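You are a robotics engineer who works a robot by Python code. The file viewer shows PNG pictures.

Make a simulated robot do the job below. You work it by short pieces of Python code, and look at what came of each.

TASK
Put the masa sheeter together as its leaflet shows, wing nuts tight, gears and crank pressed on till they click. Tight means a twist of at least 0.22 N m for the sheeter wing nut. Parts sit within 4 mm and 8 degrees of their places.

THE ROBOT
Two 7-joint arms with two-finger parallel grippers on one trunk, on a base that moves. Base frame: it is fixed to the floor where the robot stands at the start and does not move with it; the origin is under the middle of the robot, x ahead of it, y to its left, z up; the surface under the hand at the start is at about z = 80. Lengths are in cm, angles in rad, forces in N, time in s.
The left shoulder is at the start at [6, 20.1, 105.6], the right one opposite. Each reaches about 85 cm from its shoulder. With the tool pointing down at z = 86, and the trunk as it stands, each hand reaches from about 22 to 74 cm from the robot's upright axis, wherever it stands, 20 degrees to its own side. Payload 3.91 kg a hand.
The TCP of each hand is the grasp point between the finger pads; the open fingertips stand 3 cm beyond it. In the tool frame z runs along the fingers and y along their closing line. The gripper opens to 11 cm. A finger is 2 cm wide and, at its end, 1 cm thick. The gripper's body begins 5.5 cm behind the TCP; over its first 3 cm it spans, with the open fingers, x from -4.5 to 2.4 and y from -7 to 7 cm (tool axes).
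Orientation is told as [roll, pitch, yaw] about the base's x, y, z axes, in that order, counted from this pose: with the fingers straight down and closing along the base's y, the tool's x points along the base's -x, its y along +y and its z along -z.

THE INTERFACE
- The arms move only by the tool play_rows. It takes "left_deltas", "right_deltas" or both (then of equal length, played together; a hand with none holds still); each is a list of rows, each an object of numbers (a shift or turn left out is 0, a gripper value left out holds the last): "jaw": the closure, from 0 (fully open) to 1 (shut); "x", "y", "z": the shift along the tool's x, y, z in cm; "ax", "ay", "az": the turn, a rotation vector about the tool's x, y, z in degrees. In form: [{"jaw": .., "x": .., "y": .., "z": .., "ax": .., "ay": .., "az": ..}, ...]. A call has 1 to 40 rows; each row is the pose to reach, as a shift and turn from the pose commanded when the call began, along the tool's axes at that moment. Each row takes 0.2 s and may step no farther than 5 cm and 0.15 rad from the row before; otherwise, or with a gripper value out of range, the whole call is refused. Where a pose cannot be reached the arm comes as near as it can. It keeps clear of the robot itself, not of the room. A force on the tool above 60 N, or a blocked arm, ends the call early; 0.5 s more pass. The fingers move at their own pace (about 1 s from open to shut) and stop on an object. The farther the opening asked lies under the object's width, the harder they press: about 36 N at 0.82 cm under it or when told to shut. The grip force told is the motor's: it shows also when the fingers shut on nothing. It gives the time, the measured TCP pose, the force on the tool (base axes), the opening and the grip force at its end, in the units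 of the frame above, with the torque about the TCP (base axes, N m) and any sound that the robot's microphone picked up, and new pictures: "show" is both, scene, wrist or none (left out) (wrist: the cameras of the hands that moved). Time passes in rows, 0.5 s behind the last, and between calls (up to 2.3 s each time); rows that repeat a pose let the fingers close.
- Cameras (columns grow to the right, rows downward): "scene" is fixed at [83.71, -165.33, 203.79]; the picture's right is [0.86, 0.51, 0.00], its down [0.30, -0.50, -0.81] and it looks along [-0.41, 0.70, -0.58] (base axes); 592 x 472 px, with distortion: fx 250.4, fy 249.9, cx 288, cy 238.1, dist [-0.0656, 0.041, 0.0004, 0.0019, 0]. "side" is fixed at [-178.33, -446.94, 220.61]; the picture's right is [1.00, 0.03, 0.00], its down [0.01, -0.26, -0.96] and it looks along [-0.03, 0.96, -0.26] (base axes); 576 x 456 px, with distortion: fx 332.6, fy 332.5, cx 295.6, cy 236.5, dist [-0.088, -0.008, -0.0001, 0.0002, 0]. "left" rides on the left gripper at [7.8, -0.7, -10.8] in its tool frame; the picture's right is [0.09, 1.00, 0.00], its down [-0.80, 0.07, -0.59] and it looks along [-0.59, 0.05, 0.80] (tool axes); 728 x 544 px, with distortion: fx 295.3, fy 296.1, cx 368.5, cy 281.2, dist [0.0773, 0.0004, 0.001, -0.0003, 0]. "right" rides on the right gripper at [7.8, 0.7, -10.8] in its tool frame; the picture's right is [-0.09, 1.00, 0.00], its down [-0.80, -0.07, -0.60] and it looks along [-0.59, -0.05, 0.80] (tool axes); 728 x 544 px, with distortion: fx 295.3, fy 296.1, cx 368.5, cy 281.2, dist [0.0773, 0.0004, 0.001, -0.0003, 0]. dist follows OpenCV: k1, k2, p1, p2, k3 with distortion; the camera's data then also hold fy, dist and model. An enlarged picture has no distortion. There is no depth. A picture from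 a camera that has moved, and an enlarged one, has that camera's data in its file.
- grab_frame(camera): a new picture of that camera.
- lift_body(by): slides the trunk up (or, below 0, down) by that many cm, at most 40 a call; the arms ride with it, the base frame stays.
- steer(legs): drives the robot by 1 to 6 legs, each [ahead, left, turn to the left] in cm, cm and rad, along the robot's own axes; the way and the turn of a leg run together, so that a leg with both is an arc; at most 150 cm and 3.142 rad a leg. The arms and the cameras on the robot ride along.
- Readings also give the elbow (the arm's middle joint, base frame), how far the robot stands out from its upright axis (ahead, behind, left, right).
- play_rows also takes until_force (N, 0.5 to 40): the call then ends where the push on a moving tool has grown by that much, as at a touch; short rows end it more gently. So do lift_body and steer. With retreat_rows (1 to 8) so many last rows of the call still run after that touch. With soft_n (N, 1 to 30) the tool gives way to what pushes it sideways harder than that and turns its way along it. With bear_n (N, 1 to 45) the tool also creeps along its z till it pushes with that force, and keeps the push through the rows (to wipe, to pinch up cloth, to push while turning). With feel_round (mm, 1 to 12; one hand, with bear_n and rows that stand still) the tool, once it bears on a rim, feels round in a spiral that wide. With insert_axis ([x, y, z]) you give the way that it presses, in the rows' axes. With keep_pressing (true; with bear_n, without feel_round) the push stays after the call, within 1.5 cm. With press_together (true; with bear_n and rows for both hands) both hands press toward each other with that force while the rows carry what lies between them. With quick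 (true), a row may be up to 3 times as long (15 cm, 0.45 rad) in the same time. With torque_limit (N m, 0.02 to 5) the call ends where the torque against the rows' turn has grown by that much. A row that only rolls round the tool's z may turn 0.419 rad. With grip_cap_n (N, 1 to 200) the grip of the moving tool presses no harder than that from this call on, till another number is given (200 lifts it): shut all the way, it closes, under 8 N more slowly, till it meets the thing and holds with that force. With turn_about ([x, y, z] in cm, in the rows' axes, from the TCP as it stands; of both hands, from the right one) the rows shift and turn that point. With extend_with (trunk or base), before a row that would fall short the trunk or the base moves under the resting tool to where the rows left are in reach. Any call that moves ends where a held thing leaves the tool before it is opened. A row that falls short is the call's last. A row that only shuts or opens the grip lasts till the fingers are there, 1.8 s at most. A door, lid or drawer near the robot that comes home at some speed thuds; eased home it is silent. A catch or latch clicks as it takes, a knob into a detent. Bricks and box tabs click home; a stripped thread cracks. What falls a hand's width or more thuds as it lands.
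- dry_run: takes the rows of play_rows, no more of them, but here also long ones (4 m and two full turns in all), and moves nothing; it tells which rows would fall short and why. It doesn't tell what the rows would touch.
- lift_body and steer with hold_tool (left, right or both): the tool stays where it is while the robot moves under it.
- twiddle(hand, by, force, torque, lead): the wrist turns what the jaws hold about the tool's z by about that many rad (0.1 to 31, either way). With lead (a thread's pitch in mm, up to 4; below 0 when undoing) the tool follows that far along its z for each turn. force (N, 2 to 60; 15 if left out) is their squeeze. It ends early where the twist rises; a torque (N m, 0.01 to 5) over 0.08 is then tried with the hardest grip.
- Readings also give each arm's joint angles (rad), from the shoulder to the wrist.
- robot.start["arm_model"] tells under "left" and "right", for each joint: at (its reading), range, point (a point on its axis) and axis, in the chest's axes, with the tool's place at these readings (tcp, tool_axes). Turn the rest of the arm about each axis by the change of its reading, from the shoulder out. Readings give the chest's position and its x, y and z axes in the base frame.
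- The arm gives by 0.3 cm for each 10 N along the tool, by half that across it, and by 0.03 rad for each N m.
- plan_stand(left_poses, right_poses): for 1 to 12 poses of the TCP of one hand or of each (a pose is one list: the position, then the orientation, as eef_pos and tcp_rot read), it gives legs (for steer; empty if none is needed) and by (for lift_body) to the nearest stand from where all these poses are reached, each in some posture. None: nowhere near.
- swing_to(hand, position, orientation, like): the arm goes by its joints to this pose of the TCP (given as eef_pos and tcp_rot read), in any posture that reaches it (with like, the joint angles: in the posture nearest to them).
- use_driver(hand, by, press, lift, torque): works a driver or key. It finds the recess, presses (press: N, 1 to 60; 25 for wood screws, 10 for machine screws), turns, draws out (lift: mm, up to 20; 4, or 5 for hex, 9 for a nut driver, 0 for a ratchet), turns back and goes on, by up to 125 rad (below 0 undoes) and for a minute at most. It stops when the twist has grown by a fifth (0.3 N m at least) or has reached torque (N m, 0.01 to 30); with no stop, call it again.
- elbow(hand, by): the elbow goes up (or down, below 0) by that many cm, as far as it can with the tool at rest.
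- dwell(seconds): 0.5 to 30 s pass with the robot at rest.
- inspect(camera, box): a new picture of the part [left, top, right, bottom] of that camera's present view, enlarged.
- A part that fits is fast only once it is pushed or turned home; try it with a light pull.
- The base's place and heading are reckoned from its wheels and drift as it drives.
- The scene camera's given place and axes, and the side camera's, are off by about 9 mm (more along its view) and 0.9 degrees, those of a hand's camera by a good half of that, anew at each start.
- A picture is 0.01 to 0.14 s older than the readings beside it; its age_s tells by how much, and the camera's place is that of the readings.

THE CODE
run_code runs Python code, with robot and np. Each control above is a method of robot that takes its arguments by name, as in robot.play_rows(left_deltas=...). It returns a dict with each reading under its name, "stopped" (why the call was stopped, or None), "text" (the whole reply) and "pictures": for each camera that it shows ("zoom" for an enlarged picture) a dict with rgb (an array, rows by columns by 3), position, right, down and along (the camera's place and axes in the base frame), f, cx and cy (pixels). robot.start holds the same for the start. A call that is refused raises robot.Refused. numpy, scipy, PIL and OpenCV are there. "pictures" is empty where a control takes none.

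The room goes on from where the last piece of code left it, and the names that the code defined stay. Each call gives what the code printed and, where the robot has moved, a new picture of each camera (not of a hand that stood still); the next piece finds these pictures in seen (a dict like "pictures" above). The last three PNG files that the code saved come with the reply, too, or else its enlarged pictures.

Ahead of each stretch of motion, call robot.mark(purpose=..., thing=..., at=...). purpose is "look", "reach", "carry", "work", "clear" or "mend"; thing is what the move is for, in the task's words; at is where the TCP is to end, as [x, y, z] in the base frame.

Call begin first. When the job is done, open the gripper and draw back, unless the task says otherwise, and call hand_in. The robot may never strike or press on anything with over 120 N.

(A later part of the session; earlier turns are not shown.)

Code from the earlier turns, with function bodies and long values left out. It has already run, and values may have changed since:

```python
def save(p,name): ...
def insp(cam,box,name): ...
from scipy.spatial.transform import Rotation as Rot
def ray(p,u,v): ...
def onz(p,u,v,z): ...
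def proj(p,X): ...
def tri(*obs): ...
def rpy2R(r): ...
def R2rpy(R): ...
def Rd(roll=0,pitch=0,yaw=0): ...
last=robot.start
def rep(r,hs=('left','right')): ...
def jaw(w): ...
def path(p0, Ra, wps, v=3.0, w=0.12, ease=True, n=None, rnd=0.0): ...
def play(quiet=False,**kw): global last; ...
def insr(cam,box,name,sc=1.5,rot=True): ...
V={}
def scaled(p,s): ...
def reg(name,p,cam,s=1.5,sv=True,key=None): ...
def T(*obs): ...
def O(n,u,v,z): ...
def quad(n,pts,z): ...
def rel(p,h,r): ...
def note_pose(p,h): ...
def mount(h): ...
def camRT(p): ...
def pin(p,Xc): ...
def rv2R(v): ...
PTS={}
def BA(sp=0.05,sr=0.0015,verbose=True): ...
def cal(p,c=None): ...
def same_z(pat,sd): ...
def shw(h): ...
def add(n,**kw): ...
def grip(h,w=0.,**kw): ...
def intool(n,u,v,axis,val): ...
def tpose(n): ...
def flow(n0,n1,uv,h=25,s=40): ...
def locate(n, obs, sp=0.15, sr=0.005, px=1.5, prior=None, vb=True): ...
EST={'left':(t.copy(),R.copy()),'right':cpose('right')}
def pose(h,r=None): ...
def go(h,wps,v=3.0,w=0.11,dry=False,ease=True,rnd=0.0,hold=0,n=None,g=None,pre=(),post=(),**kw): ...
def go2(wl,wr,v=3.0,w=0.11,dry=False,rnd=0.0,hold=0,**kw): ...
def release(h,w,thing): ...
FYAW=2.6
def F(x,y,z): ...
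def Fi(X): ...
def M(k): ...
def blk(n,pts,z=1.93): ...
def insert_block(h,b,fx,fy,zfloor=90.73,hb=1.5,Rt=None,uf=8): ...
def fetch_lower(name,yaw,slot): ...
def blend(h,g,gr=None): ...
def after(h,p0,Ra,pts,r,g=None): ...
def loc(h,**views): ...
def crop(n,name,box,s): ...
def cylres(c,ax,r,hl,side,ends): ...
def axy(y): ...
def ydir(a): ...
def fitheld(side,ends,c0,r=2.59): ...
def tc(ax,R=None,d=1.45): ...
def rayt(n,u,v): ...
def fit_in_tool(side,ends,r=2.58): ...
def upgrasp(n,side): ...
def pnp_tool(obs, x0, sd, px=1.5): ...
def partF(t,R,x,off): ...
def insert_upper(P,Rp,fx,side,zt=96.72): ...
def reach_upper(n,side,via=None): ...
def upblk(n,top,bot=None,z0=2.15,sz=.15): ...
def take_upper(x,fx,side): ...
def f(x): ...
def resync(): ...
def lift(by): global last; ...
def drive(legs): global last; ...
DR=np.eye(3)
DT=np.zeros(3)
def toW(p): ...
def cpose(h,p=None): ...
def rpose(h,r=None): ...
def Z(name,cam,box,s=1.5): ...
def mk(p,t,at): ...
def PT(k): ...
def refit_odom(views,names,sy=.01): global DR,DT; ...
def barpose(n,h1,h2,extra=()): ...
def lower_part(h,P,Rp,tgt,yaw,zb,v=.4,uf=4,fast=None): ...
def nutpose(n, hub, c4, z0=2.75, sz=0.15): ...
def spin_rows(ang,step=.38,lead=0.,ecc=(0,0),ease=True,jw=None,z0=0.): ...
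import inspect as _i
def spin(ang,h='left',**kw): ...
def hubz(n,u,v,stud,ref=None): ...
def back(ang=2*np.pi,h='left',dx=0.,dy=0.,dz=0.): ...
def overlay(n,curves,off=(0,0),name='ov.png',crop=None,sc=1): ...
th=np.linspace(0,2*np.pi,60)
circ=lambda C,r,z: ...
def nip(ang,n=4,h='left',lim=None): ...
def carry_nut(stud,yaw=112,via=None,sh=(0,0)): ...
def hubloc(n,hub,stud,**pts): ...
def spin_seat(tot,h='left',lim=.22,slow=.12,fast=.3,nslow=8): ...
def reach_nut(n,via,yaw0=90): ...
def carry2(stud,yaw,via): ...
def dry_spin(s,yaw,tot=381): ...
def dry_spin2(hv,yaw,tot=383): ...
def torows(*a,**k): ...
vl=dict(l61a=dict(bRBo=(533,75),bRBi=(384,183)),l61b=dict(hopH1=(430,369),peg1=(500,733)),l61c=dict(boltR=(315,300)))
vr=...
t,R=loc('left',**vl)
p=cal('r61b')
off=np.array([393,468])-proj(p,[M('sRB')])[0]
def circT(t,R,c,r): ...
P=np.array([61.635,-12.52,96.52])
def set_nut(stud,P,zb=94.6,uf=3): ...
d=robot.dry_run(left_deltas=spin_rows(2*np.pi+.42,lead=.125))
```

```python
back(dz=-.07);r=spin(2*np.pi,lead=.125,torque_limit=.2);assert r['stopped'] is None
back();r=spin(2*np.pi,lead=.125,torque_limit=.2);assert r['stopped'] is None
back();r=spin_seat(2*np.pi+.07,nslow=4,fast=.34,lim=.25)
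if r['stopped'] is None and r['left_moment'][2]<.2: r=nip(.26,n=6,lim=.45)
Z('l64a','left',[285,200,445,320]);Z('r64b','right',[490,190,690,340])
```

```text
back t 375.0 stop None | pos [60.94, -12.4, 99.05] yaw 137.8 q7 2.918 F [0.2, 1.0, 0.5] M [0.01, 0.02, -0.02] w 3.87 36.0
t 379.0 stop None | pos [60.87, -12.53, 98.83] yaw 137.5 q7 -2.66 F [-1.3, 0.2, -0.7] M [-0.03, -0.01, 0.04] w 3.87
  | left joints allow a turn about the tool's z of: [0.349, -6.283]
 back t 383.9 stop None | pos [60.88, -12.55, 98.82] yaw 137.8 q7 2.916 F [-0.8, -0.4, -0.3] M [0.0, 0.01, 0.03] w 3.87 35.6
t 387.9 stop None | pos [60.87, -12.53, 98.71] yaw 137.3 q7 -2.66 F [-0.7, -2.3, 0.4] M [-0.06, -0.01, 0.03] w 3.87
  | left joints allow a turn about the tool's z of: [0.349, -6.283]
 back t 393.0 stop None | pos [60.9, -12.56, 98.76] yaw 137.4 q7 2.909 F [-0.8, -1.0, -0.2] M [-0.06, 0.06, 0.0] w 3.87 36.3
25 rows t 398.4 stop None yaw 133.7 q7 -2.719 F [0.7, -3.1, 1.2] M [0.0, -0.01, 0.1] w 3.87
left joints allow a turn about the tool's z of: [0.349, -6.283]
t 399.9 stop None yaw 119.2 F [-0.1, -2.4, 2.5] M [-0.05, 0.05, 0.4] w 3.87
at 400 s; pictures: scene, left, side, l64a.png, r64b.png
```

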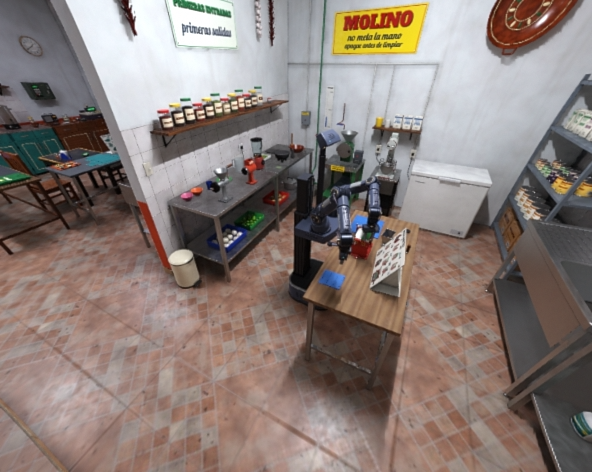

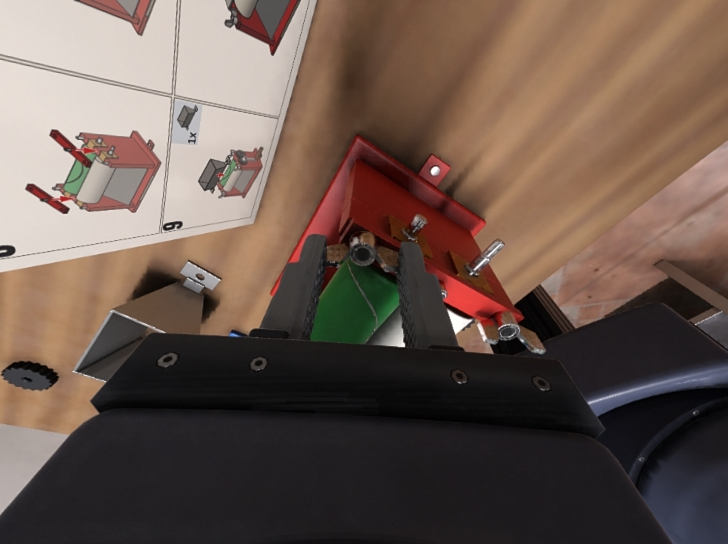

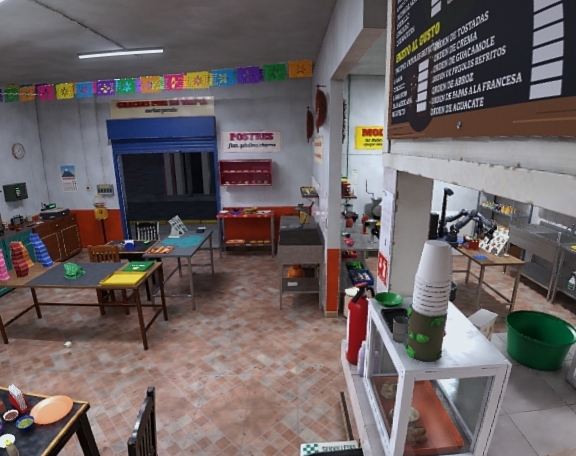

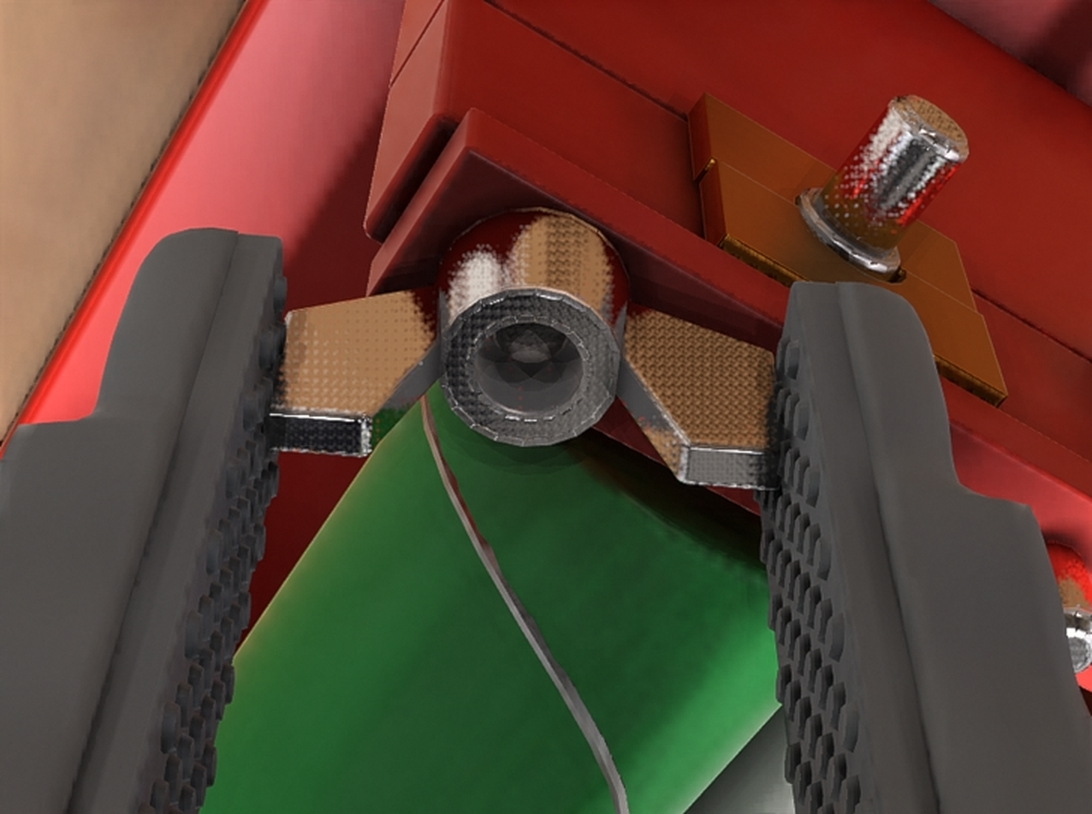

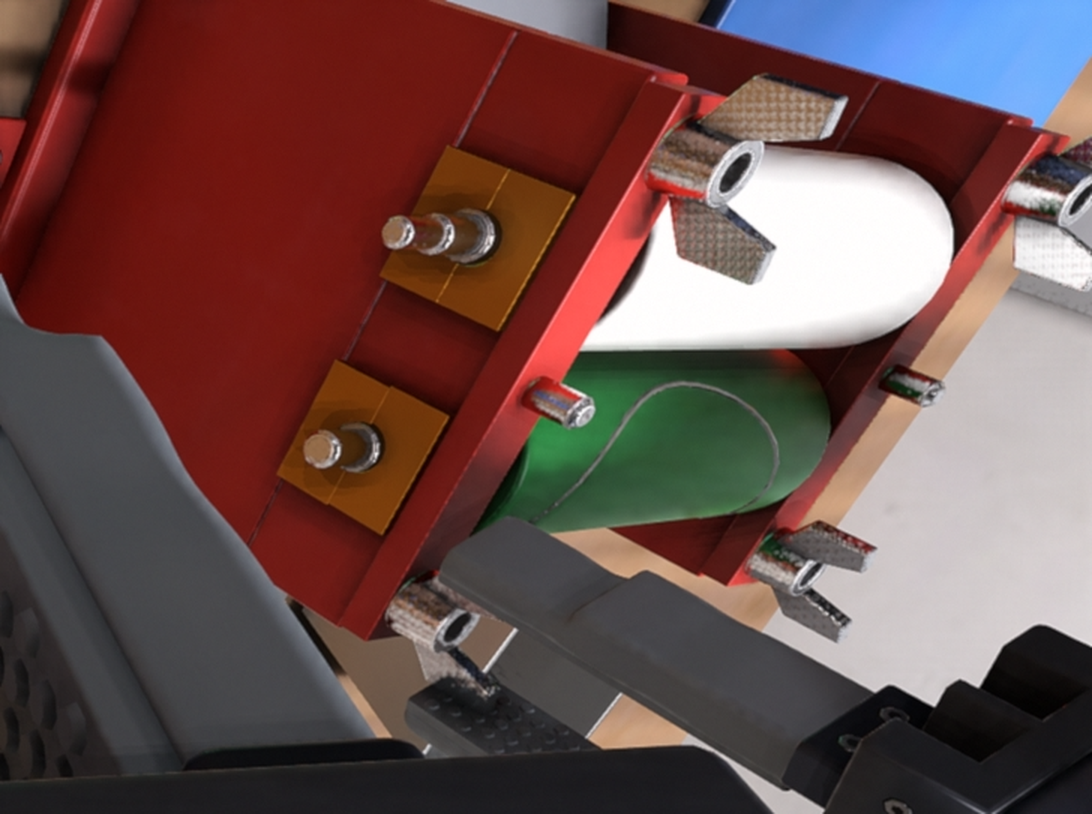

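```python
Z('l64g','left',[0,330,120,420])
print([k for k in V])
import os;print(os.getcwd())
save(V['l30b'],'a.png');save(V['l31c'],'b.png')
```

```text
['r0f', 'r0g', 'l0a', 'l0b', 'l0c', 'R0', 'L0', 'R1', 'l0f', 'l0g', 'l1a', 'l1b', 'l1c', 'L2', 'R2', 'l2a', 'l2b', 'l2c', 'l3a', 'l3b', 'l3c', 'l4a', 'l4b', 'l4c', 'l4d', 'l4e', 'l5a', 'l6a', 'l7a', 'l8a', 'l8b', 'l8c', 'l9a', 'l9b', 'l9c', 'l10a', 'l10b', 'l10c', 'r2a', 'r2b', 'r2c', 'r0roll', 'r2d', 'r2e', 'r3a', 'r3b', 'r3c', 'r4a', 'r5a', 'r6a', 'r6b', 'r6c', 'r7a', 's1', 'r8a', 'r9a', 'r9b', 'r10a', 'r11a', 'r11b', 'r11c', 'r11d', 'r12a', 'l11a', 'l11b', 'l11c', 'l12a', 'l13a', 'l13b', 'l14a', 'l14b', 'l14c', 'l15a', 'l16a', 'l17a', 'l18a', 'l18b', 'l19a', 'l20a', 'l21a', 'l21b', 'l21c', 'l22a', 'l22b', 'l23a', 'l24a', 'l25a', 'l26a', 'l26b', 'l27a', 'l28a', 's2', 's3', 'sc0', 'L28', 'l28b', 'r13a', 'r13b', 'l29a', 'l29b', 'l29c', 'r14a', 'l30d', 'l30a', 'l30b', 'l30c', 'r15a', 'r16a', 'r16b', 'r17a', 'r17b', 'r17c', 'l31a', 'r18a', 'r19a', 'l31b', 'l31c', 'l31d', 'l32a', 'l32b', 'r20a', 'l33a', 'l33b', 'l33c', 'l34a', 'l34b', 'r20b', 'l35a', 'l36a', 'l36b', 'r21a', 'l36c', 'l36d', 'l37a', 'r22a', 'l40a', 'r40a', 'l41a', 'r41a', 'l42a', 'l42b', 'r42a', 'l43b', 'r43a', 'l44b', 'r44a', 'l45b', 'r45a', 'l46b', 'r46a', 'l47b', 'l48a', 'r48a', 'l49a', 'l49b', 'r49a', 'l49c', 'l49d', 'l50a', 'r50a', 'l51a', 'r51a', 'l52a', 'r52a', 'l53a', 'r53a', 'l54a', 'r54a', 'l55a', 'l55b', 'r55a', 'l55c', 'l56a', 'r56a', 'l57a', 'r57a', 'l58a', 'r58a', 'l59s', 'l60a', 'l61a', 'l61b', 'l61c', 'r61a', 'r61b', 'l62a', 'r62b', 'l63a', 'r63b', 'l64a', 'r64b', 'l64g']
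/workdir/runs/start0
at 400 s; pictures: l64g.png, a.png, b.png
```

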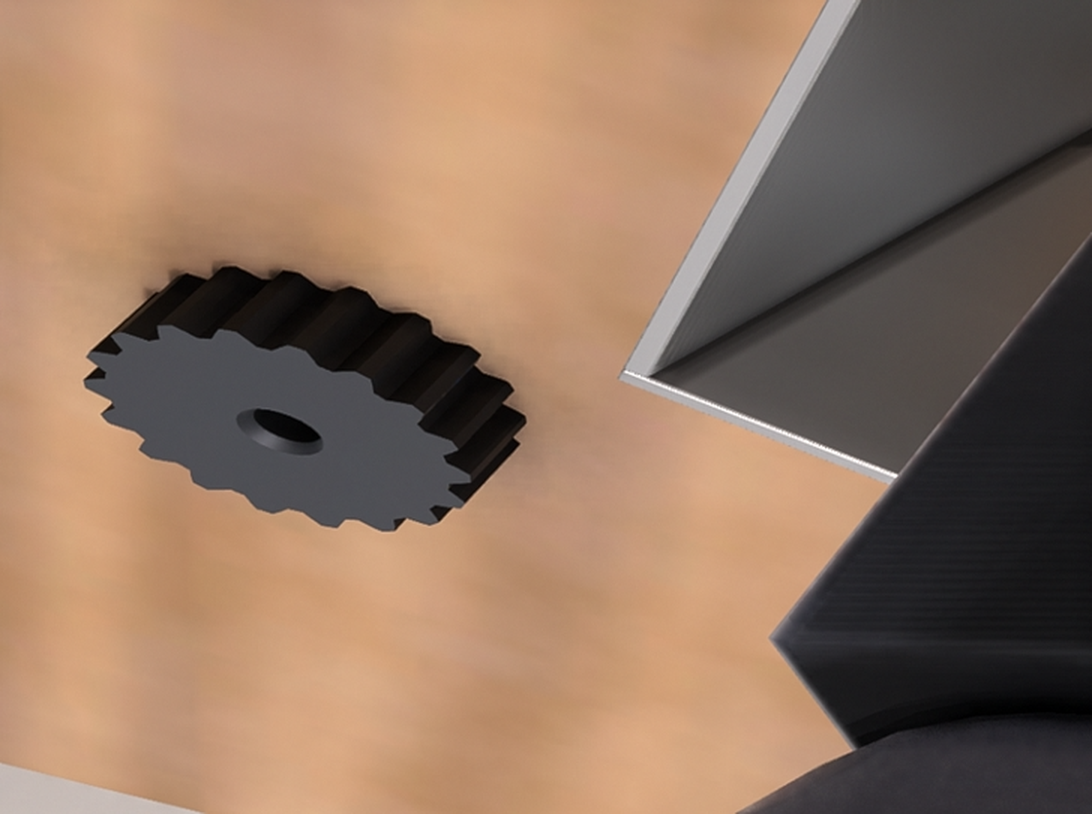

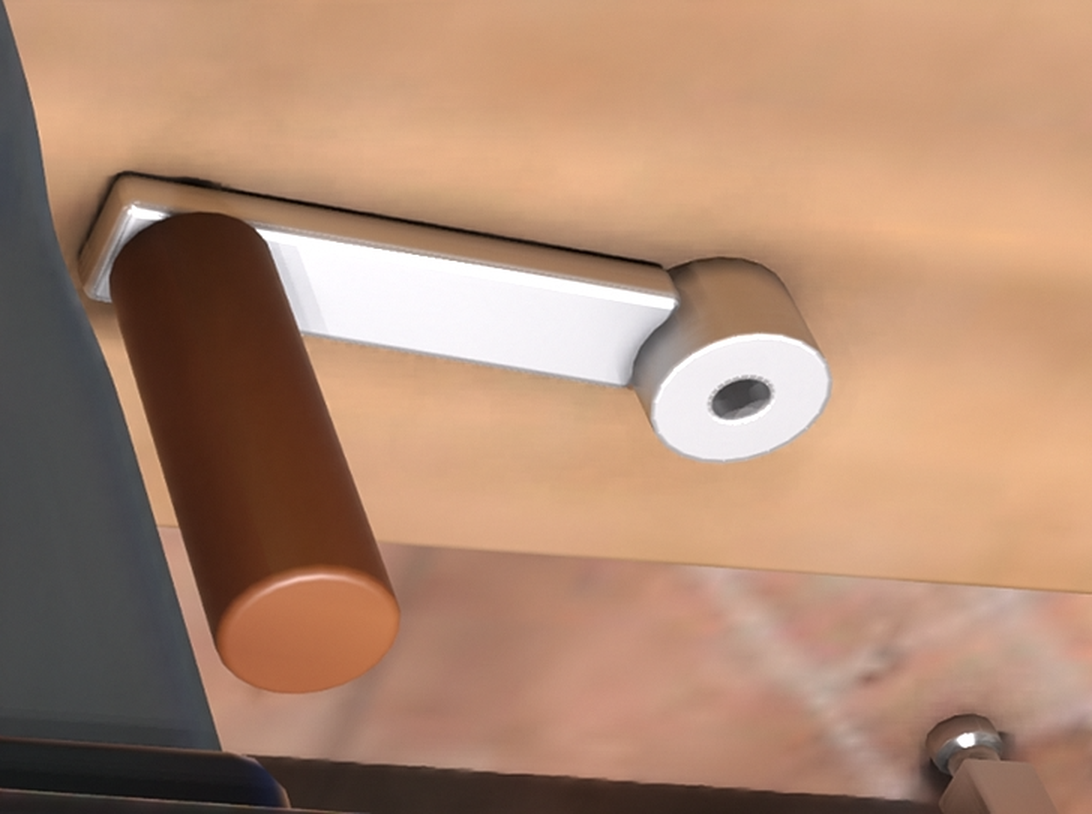

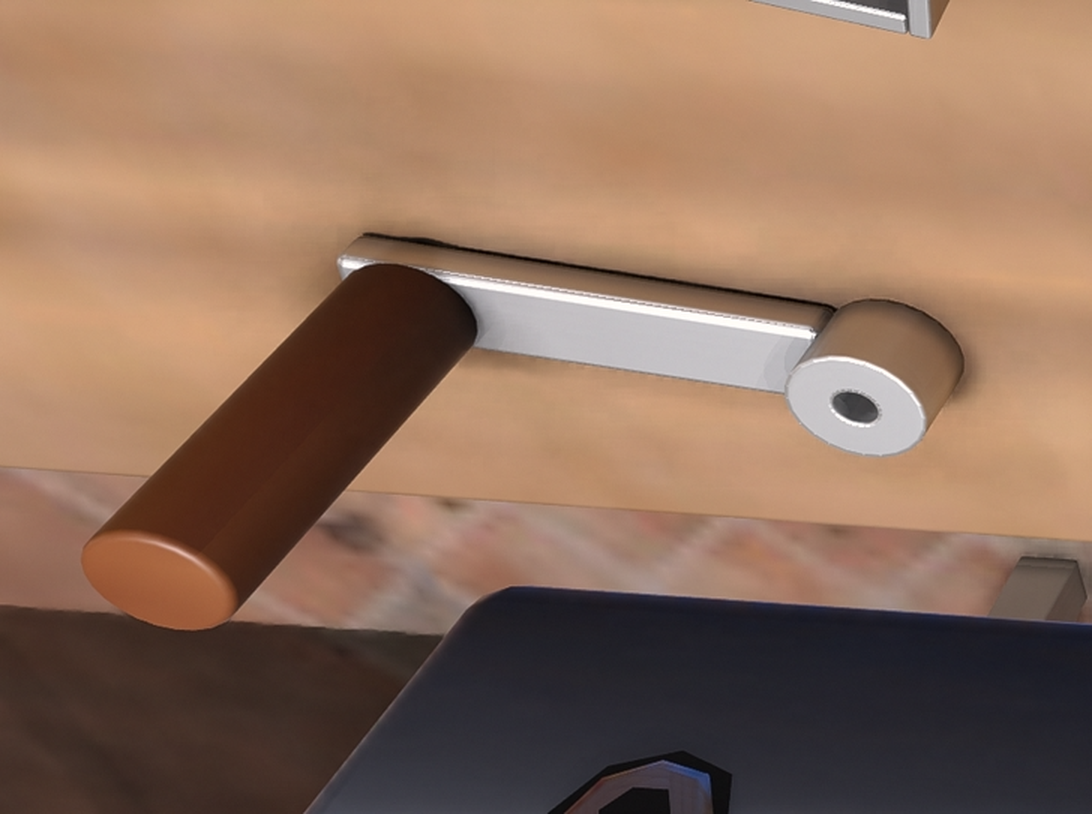

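```python
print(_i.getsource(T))
hub=T(('l30b',741,399),('l31c',856,407));hd=T(('l30b',308,629),('l31c',158,581));c1=T(('l30b',130,207),('l31c',339,263));c0=T(('l30b',120,173),('l31c',362,234))
print(hub,hd,c1,c0)
for z in (81.2,81.3,81.4): print(z,O('l30b',741,399,z),O('l31c',856,407,z))
zh=hub[2]
print('hub d',np.linalg.norm(O('l30b',651,412,zh)-O('l30b',831,385,zh)),'bore',np.linalg.norm(O('l30b',711,405,zh)-O('l30b',771,393,zh)))
print('handle d',np.linalg.norm(O('l30b',216,640,hd[2])-O('l30b',400,616,hd[2])))
print('arm',O('l30b',130,207,c1[2]),O('l30b',84,295,c1[2]),O('l30b',677,300,c1[2]),O('l30b',630,386,c1[2]))
print('gear2',O('l64g',279,431,81.15))
```

```text
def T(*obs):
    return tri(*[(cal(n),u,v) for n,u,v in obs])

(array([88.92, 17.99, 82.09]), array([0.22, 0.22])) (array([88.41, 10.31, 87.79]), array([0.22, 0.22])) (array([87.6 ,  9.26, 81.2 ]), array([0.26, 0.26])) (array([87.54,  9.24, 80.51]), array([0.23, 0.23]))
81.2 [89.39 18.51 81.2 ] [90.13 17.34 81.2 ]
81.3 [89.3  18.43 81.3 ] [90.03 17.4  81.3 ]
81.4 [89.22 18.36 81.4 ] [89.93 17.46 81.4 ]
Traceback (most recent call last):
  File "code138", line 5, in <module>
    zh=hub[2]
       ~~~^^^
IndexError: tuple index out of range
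at 400 s; pictures: none, as the robot has not moved
```

```python
am=robot.start['arm_model'];print(am['right'])
print(robot.start.keys())
def P6(p,R): return [float(x) for x in DR.T@(np.array(p,float)-DT)]+[float(x) for x in R2rpy(DR.T@R)]
Rins=Rd(90,0,FYAW) if abs(FYAW)>.5 else Rd(90,0,np.degrees(FYAW));print(FYAW,Rins)
Rcr=Rins@rv2R([0,0,np.pi/2])
ins=[P6(F(2.68,-12.8,92.2),Rins),P6(F(2.68,-17,92.2),Rins),P6(F(-2.6,-12.8,92.2),Rins),P6(F(-2.6,-18,92.2),Rins)]
cin=[P6(F(-2.6,-14,92.2),Rcr),P6(F(-2.6,-19,92.2),Rcr)]
g2=[P6([84.2,40.3,83.1],Rd(0,0,45))];g1=[P6([41.15,-3.66,83.1],Rd(0,0,0))];ck=[P6([89.3,18,83.1],Rd(0,0,-94))]
for n,ps in dict(ins=ins,cin=cin,g2=g2,g1=g1,ck=ck,ins_g1=ins+g1,ck_cin=ck+cin,g2_ins=g2+ins[:2],all=ins+g1+cin).items():
    r=robot.plan_stand(right_poses=ps);print(n,r['text'][:200])
```

```text
{'at': [-0.68714, 0.25011, -0.03438, 1.49505, -0.26773, 1.61268, 0.6709], 'range': [[-2.25147, 2.25147], [-1.46608, 2.05949], [-2.56563, 2.56563], [0.03491, 2.6529], [-2.86234, 2.86234], [-2.00713, 2.00713], [-3.00197, 3.00197]], 'point': [[5.88, -14.66, -15.09], [5.86, -20.19, 0.02], [7.78, -22.07, 9.8], [12.28, -26.45, 32.61], [20.09, -20.25, 33.05], [36.7, -7.07, 33.97], [36.71, -7.07, 26.97]], 'axis': [[0.0013, 0.3433, -0.9392], [-0.6347, 0.7261, 0.2645], [0.19, -0.1852, 0.9642], [-0.6086, 0.7484, 0.2637], [0.7826, 0.621, 0.0436], [-0.6216, 0.7833, -0.0007], [0.0017, 0.0005, -1.0]], 'slides': [False, False, False, False, False, False, False], 'tcp': [36.73, -7.06, 13.47], 'tool_axes': [[-1.0, 0.0001, -0.0017], [0.0001, 1.0, 0.0005], [0.0017, 0.0005, -1.0]]}
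dict_keys(['stopped', 'text', 't', 'left_eef_pos', 'left_tcp_rot', 'left_force', 'left_moment', 'left_gripper_width', 'left_grasp_force', 'left_joint angles', 'left_elbow', 'right_eef_pos', 'right_tcp_rot', 'right_force', 'right_moment', 'right_gripper_width', 'right_grasp_force', 'right_joint angles', 'right_elbow', 'trunk travel left (down, up)', 'robot x, y, heading', 'stands out', 'chest position', 'chest axes', 'pictures', 'arm_model'])
2.6 [[-1.   -0.   -0.05]
 [-0.05  0.    1.  ]
 [ 0.    1.   -0.  ]]
code139:7: UserWarning: Gimbal lock detected. Setting third angle to zero since it is not possible to uniquely determine all angles.
  cin=[P6(F(-2.6,-14,92.2),Rcr),P6(F(-2.6,-19,92.2),Rcr)]
ins legs: []
by: 0.0
cin legs: []
by: 0.0
g2 legs: [[7.5, 15.0, 0.0], [0.0, 0.0, 1.047]]
by: 0.0
g1 legs: []
by: 0.0
ck legs: [[15.0, 15.0, 0.0], [0.0, 0.0, 0.262]]
by: -20.0
ins_g1 legs: []
by: 0.0
ck_cin legs: [[15.0, 7.5, 0.0], [0.0, 0.0, 0.262]]
by: -20.0
g2_ins legs: [[7.5, 0.0, 0.0], [0.0, 0.0, 1.047]]
by: -20.0
all legs: []
by: 0.0
at 400 s; pictures: scene, side
```

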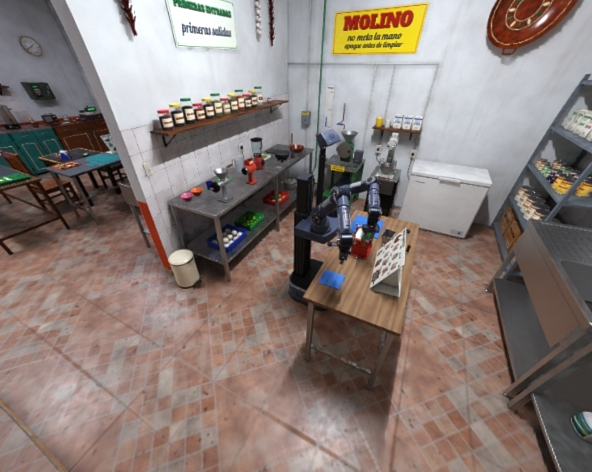

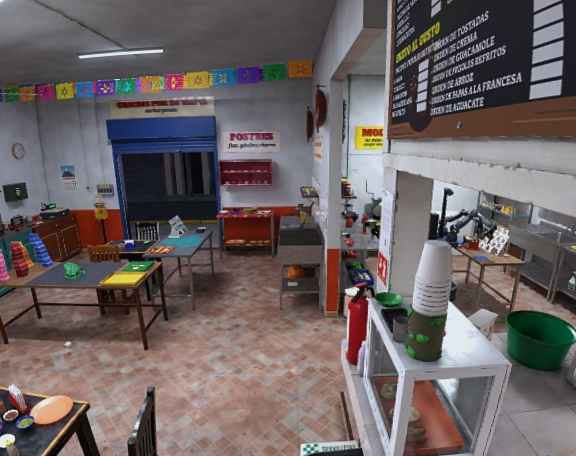

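```python
import warnings;warnings.filterwarnings('ignore')
def fk(h,q):
    m=am[h];Rr=np.eye(3);tt=np.zeros(3);pts=[];axs=[]
    for i in range(7):
        p=np.array(m['point'][i]);a=np.array(m['axis'][i]);a=a/np.linalg.norm(a);pts.append(Rr@p+tt);axs.append(Rr@a)
        Ri=rv2R(a*(q[i]-m['at'][i]));tt=Rr@(p-Ri@p)+tt;Rr=Rr@Ri
    return Rr@np.array(m['tcp'])+tt,Rr@np.array(m['tool_axes']).T,np.array(pts),np.array(axs)
def toC(st,p,R):
    Rz=rv2R([0,0,np.radians(st[2])]);return Rz.T@(np.array(p,float)-[st[0],st[1],st[3]]),Rz.T@R
def toWd(st,P):
    Rz=rv2R([0,0,np.radians(st[2])]);return np.array(P)@Rz.T+[st[0],st[1],st[3]]
def ik(h,st,p,R,q0,it=60):
    pc,Rc=toC(st,p,R);q=np.array(q0,float);lo,hi=np.array(am[h]['range']).T
    for _ in range(it):
        t,Rr,P,A=fk(h,q);e=np.r_[(pc-t)/30,Rot.from_matrix(Rc@Rr.T).as_rotvec()]
        if np.linalg.norm(e)<1e-3: return q
        J=np.vstack([np.cross(A,t-P).T/30,A.T]);dq=J.T@np.linalg.solve(J@J.T+1e-3*np.eye(6),e);dq*=min(1,.4/np.abs(dq).max());q=np.clip(q+dq,lo,hi)
    return None
def sols(h,st,p,R,n=40,seed=0):
    rg=np.random.default_rng(seed);lo,hi=np.array(am[h]['range']).T;out=[]
    for _ in range(n):
        q=ik(h,st,p,R,lo+(hi-lo)*rg.random(7))
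        if q is not None: out.append(q)
    return out
def marg(h,q):
    lo,hi=np.array(am[h]['range']).T;return np.minimum(q-lo,hi-q).min()
st0=(17.4,3.8,0,109.6);qr=np.array(last['right_joint angles']);t,Rr,P,A=fk('right',qr);print(toWd(st0,t),EST['right'][0],toWd(st0,P).round(0),last['right_elbow'])
for name,p,R in [('ins rear',F(2.68,-12.8,92.2),Rins),('ins front out',F(-2.6,-18,92.2),Rins),('crank',F(-2.6,-14,92.2),Rcr),('g1',[41.15,-3.66,83.1],Rd(0,0,0))]:
    for st in (st0,(5,-3,0,109.6)):
        S=sols('right',st,p,R);S.sort(key=lambda q:-marg('right',q));print(name,st,len(S))
        for q in S[:4]: print('   ',q.round(2),round(marg('right',q),2),'elbow',toWd(st,fk('right',q)[2][3]).round(0))
```

```text
[ 52.73 -46.07 103.1 ] [ 53.12 -46.08 102.93] [[ 23. -11.  95.]
 [ 23. -16. 110.]
 [ 29. -20. 117.]
 [ 42. -29. 135.]
 [ 47. -37. 130.]
 [ 56. -54. 122.]
 [ 55. -51. 115.]] [41.7, -29.31, 134.39]
ins rear (17.4, 3.8, 0, 109.6) 25
    [ 1.19  1.28  0.89  1.6   0.14  1.26 -0.58] 0.75 elbow [ 35. -48. 108.]
    [ 1.15  1.23  0.82  1.6   0.22  1.27 -0.65] 0.74 elbow [ 36. -48. 110.]
    [ 1.36  1.62  1.32  1.6  -0.36  1.3  -0.15] 0.44 elbow [ 30. -47.  97.]
    [ 0.51  1.03 -0.15  1.6  -2.22 -1.64  1.93] 0.37 elbow [ 49. -36. 121.]
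ins rear (5, -3, 0, 109.6) 19
    [ 0.72  1.33  0.65  1.2   0.47  1.31 -0.63] 0.69 elbow [ 36. -46. 110.]
    [ 0.85  1.47  0.97  1.2   0.12  1.25 -0.42] 0.59 elbow [ 33. -48. 104.]
    [ 0.53  1.24  0.28  1.2  -2.34 -1.44  2.33] 0.52 elbow [ 38. -42. 115.]
    [ 0.35  1.22 -0.05  1.2   1.07  1.59 -0.92] 0.41 elbow [ 41. -37. 117.]
ins front out (17.4, 3.8, 0, 109.6) 24
    [ 1.4   1.26  0.96  1.64  0.03  1.38 -0.56] 0.63 elbow [ 29. -50. 108.]
    [ 1.31  1.16  0.8   1.64  0.18  1.4  -0.7 ] 0.61 elbow [ 31. -49. 112.]
    [ 1.53  1.54  1.3   1.64 -0.31  1.43 -0.22] 0.52 elbow [ 25. -48.  99.]
    [ 0.58  0.98 -0.28  1.64  0.83  1.75 -1.32] 0.25 elbow [ 47. -37. 122.]
ins front out (5, -3, 0, 109.6) 23
    [ 1.    1.35  0.9   1.34  0.17  1.31 -0.51] 0.7 elbow [ 29. -52. 107.]
    [ 0.93  1.28  0.74  1.34  0.33  1.34 -0.62] 0.67 elbow [ 30. -51. 110.]
    [ 0.68  1.15  0.29  1.34 -2.43 -1.48  2.27] 0.44 elbow [ 35. -46. 116.]
    [ 1.15  1.67  1.38  1.34 -0.38  1.35 -0.12] 0.39 elbow [ 25. -51.  96.]
crank (17.4, 3.8, 0, 109.6) 18
    [ 1.4   1.32  1.01  1.74 -0.02  1.25  1.07] 0.74 elbow [ 29. -50. 107.]
    [1.04 1.02 0.44 1.74 0.49 1.37 0.58] 0.64 elbow [ 38. -46. 118.]
    [ 1.47  1.45  1.16  1.74 -0.2   1.27  1.24] 0.61 elbow [ 27. -49. 102.]
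    [0.95 0.99 0.32 1.74 0.56 1.41 0.51] 0.6 elbow [ 40. -44. 119.]
crank (5, -3, 0, 109.6) 20
    [0.94 1.34 0.85 1.42 0.24 1.21 1.01] 0.72 elbow [ 30. -51. 108.]
    [0.97 1.37 0.9  1.42 0.18 1.2  1.05] 0.69 elbow [ 30. -51. 107.]
    [0.72 1.18 0.45 1.42 0.63 1.33 0.74] 0.68 elbow [ 34. -47. 115.]
    [0.63 1.15 0.29 1.42 0.76 1.39 0.66] 0.61 elbow [ 36. -45. 116.]
g1 (17.4, 3.8, 0, 109.6) 22
    [-0.86  0.97 -0.35  2.43 -0.44 -0.02  1.06] 0.22 elbow [ 41.  -3. 135.]
    [-0.85  0.97 -0.34  2.43  0.1  -0.02  0.52] 0.22 elbow [ 42.  -3. 135.]
    [-0.87  0.98 -0.37  2.43 -0.87 -0.03  1.5 ] 0.22 elbow [ 41.  -3. 135.]
    [-0.72  0.94 -0.21  2.43 -1.74  0.12  2.33] 0.22 elbow [ 44.  -6. 135.]
g1 (5, -3, 0, 109.6) 22
    [-0.74  1.03 -0.29  1.95 -0.13  0.37  0.68] 0.7 elbow [ 32. -11. 133.]
    [-0.85  1.07 -0.42  1.95  0.21  0.38  0.39] 0.7 elbow [ 30.  -8. 133.]
    [-0.36  1.01  0.16  1.95 -0.95  0.56  1.36] 0.7 elbow [ 38. -20. 130.]
    [-0.33  1.01  0.2   1.95 -0.99  0.59  1.39] 0.7 elbow [ 38. -21. 130.]
at 400 s; pictures: none, as the robot has not moved
```

```python
Z('s10','scene',[260,150,460,330]);Z('s11','side',[410,170,540,330])
for uv in [(400,222),(468,238),(372,215),(395,212),(350,200)]:
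    p=seen['scene'] if 'scene' in seen else None
    o,d=ray(p,*uv);print(uv,(o-d*o[2]/d[2]).round(0))
```

```text
(400, 222) [ 66. 204.   0.]
(468, 238) [159. 209.   0.]
(372, 215) [ 23. 203.   0.]
(395, 212) [ 53. 232.   0.]
(350, 200) [-25. 235.   0.]
at 400 s; pictures: s10.png, s11.png
```

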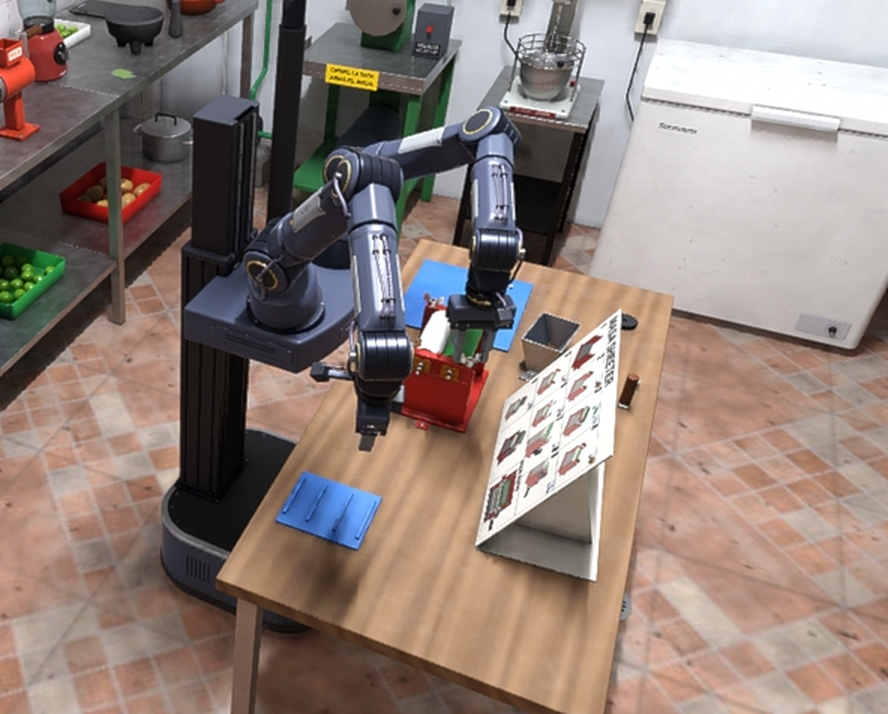

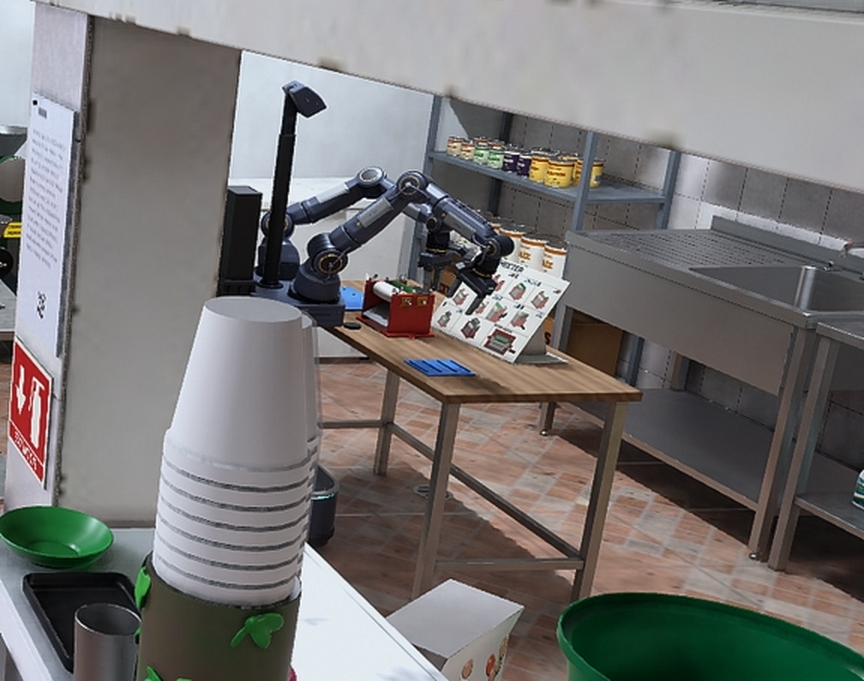

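```python
def Oz(n,u,v,z):
    o,d=ray(V[n],u,v);return o+d*(z-o[2])/d[2]
print('check sheeter base corners',Oz('s10',465,431,80.3),Oz('s10',392,413,80.3),'bolt',Oz('s10',422,425,80.5),PTS['boltR'])
for uv in [(297,373),(182,335),(330,352),(350,335)]: print('chest low',uv,Oz('s10',*uv,85)-[17.4,3.8,0])
for uv in [(300,347),(184,310),(330,328),(352,305)]: print('chest top',uv,Oz('s10',*uv,92)-[17.4,3.8,0])
for uv in [(162,512),(170,535),(195,550),(225,558),(180,480),(270,432),(300,440)]: print('base top',uv,Oz('s10',*uv,25)-[17.4,3.8,0])
for uv in [(160,570),(185,595),(230,612),(275,630),(305,630)]: print('base low',uv,Oz('s10',*uv,4)-[17.4,3.8,0])
print('leaflet',Oz('s10',476,545,80),Oz('s10',597,580,80),Oz('s10',612,455,106),Oz('s10',620,310,106),'crank',Oz('s10',624,407,80.5),'gear2',Oz('s10',629,320,81))
```

```text
check sheeter base corners [ 61.45 -10.35  80.3 ] [ 47.28 -12.32  80.3 ] bolt [ 53.68 -13.12  80.5 ] [ 55.99 -16.02  80.53]
chest low (297, 373) [ 10.29 -19.53  85.  ]
chest low (182, 335) [-16.48 -19.68  85.  ]
chest low (330, 352) [13.24 -9.3  85.  ]
chest low (350, 335) [14.52 -1.3  85.  ]
chest top (300, 347) [ 10.59 -20.18  92.  ]
chest top (184, 310) [-15.77 -20.29  92.  ]
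chest top (330, 328) [ 13.14 -10.91  92.  ]
chest top (352, 305) [13.81 -0.52 92.  ]
base top (162, 512) [-23.53 -15.95  25.  ]
base top (170, 535) [-17.75 -21.81  25.  ]
base top (195, 550) [ -9.97 -22.99  25.  ]
base top (225, 558) [ -2.44 -21.54  25.  ]
base top (180, 480) [-25.41  -3.3   25.  ]
base top (270, 432) [-13.22  26.71  25.  ]
base top (300, 440) [-4.52 27.87 25.  ]
base low (160, 570) [-23.56 -16.88   4.  ]
base low (185, 595) [-13.61 -20.87   4.  ]
base low (230, 612) [ -0.96 -19.8    4.  ]
base low (275, 630) [ 11.38 -19.05   4.  ]
base low (305, 630) [ 17.88 -15.19   4.  ]
leaflet [ 71.66 -38.66  80.  ] [ 90.95 -36.19  80.  ] [ 86.67 -36.83 106.  ] [ 80.68   5.63 106.  ] crank [86.88 13.08 80.5 ] gear2 [82.39 46.02 81.  ]
at 400 s; pictures: none, as the robot has not moved
```

```python
mk('clear','wing nut',[57.4,25.8,104]);r=grip('left',5.2,quiet=True);resync();t,R=EST['left'];print(t,np.degrees(R2rpy(R)))
wl=[(t+[0,0,3.6],Rd(0,0,124)),([59.5,5,104],Rd(0,0,190)),([57.4,25.8,104],Rd(0,0,270),6.)]
wr=[([62.4,-24.2,105],Rd(0,0,0),7.4)]
d=go2(wl,wr,v=3.2,w=.14,rnd=.7,dry=True)
```

```text
[ 61.37 -12.13  98.65] [  0.11   0.04 118.59]
22 every row is in reach
at 401 s; pictures: scene, left, side
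```

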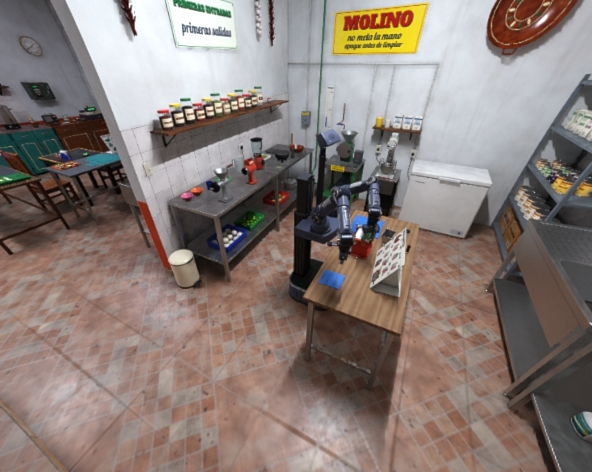

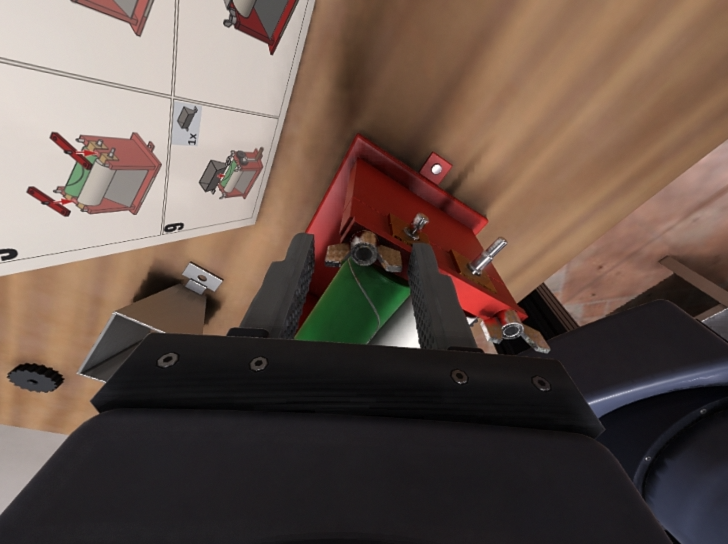

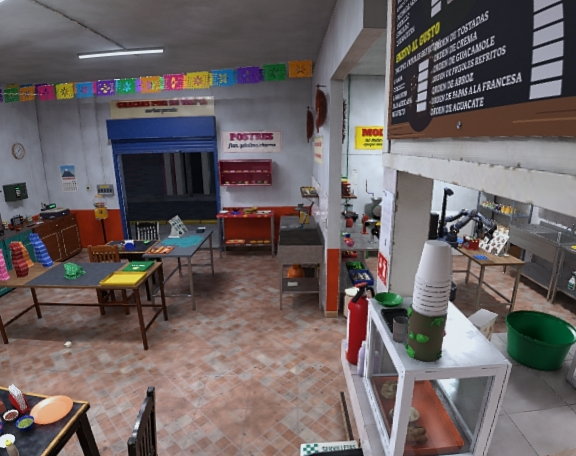

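```python
r=go2(wl,wr,v=3.2,w=.14,rnd=.7)
Z('l65a','left',[440,60,728,340]);Z('l65b','left',[500,250,728,420]);Z('r65a','right',[200,150,560,350])
```

```text
t 406.1 stopped: None
  left [ 57.03  25.52 104.02] rpy [ -0.17   0.   -89.9 ] F [0.2, 1.0, -0.2] M [0.02, 0.02, 0.01] w 5.96 g 0.0 q [ 0.02  0.26  0.15  1.93 -0.45  1.04 -1.2 ]
  right [ 61.97 -24.23 105.09] rpy [ 0.06 -0.11 -0.34] F [0.1, -0.5, 0.4] M [0.0, 0.04, -0.01] w 7.45 g 0.1 q [-0.8   0.63 -1.23  1.71  0.29  1.08 -0.45]
  | left joints allow a turn about the tool's z of: [1.92, -4.363]
  | right joints allow a turn about the tool's z of: [4.189, -2.967]
at 406 s; pictures: scene, right, left, side, l65a.png, l65b.png, r65a.png
```

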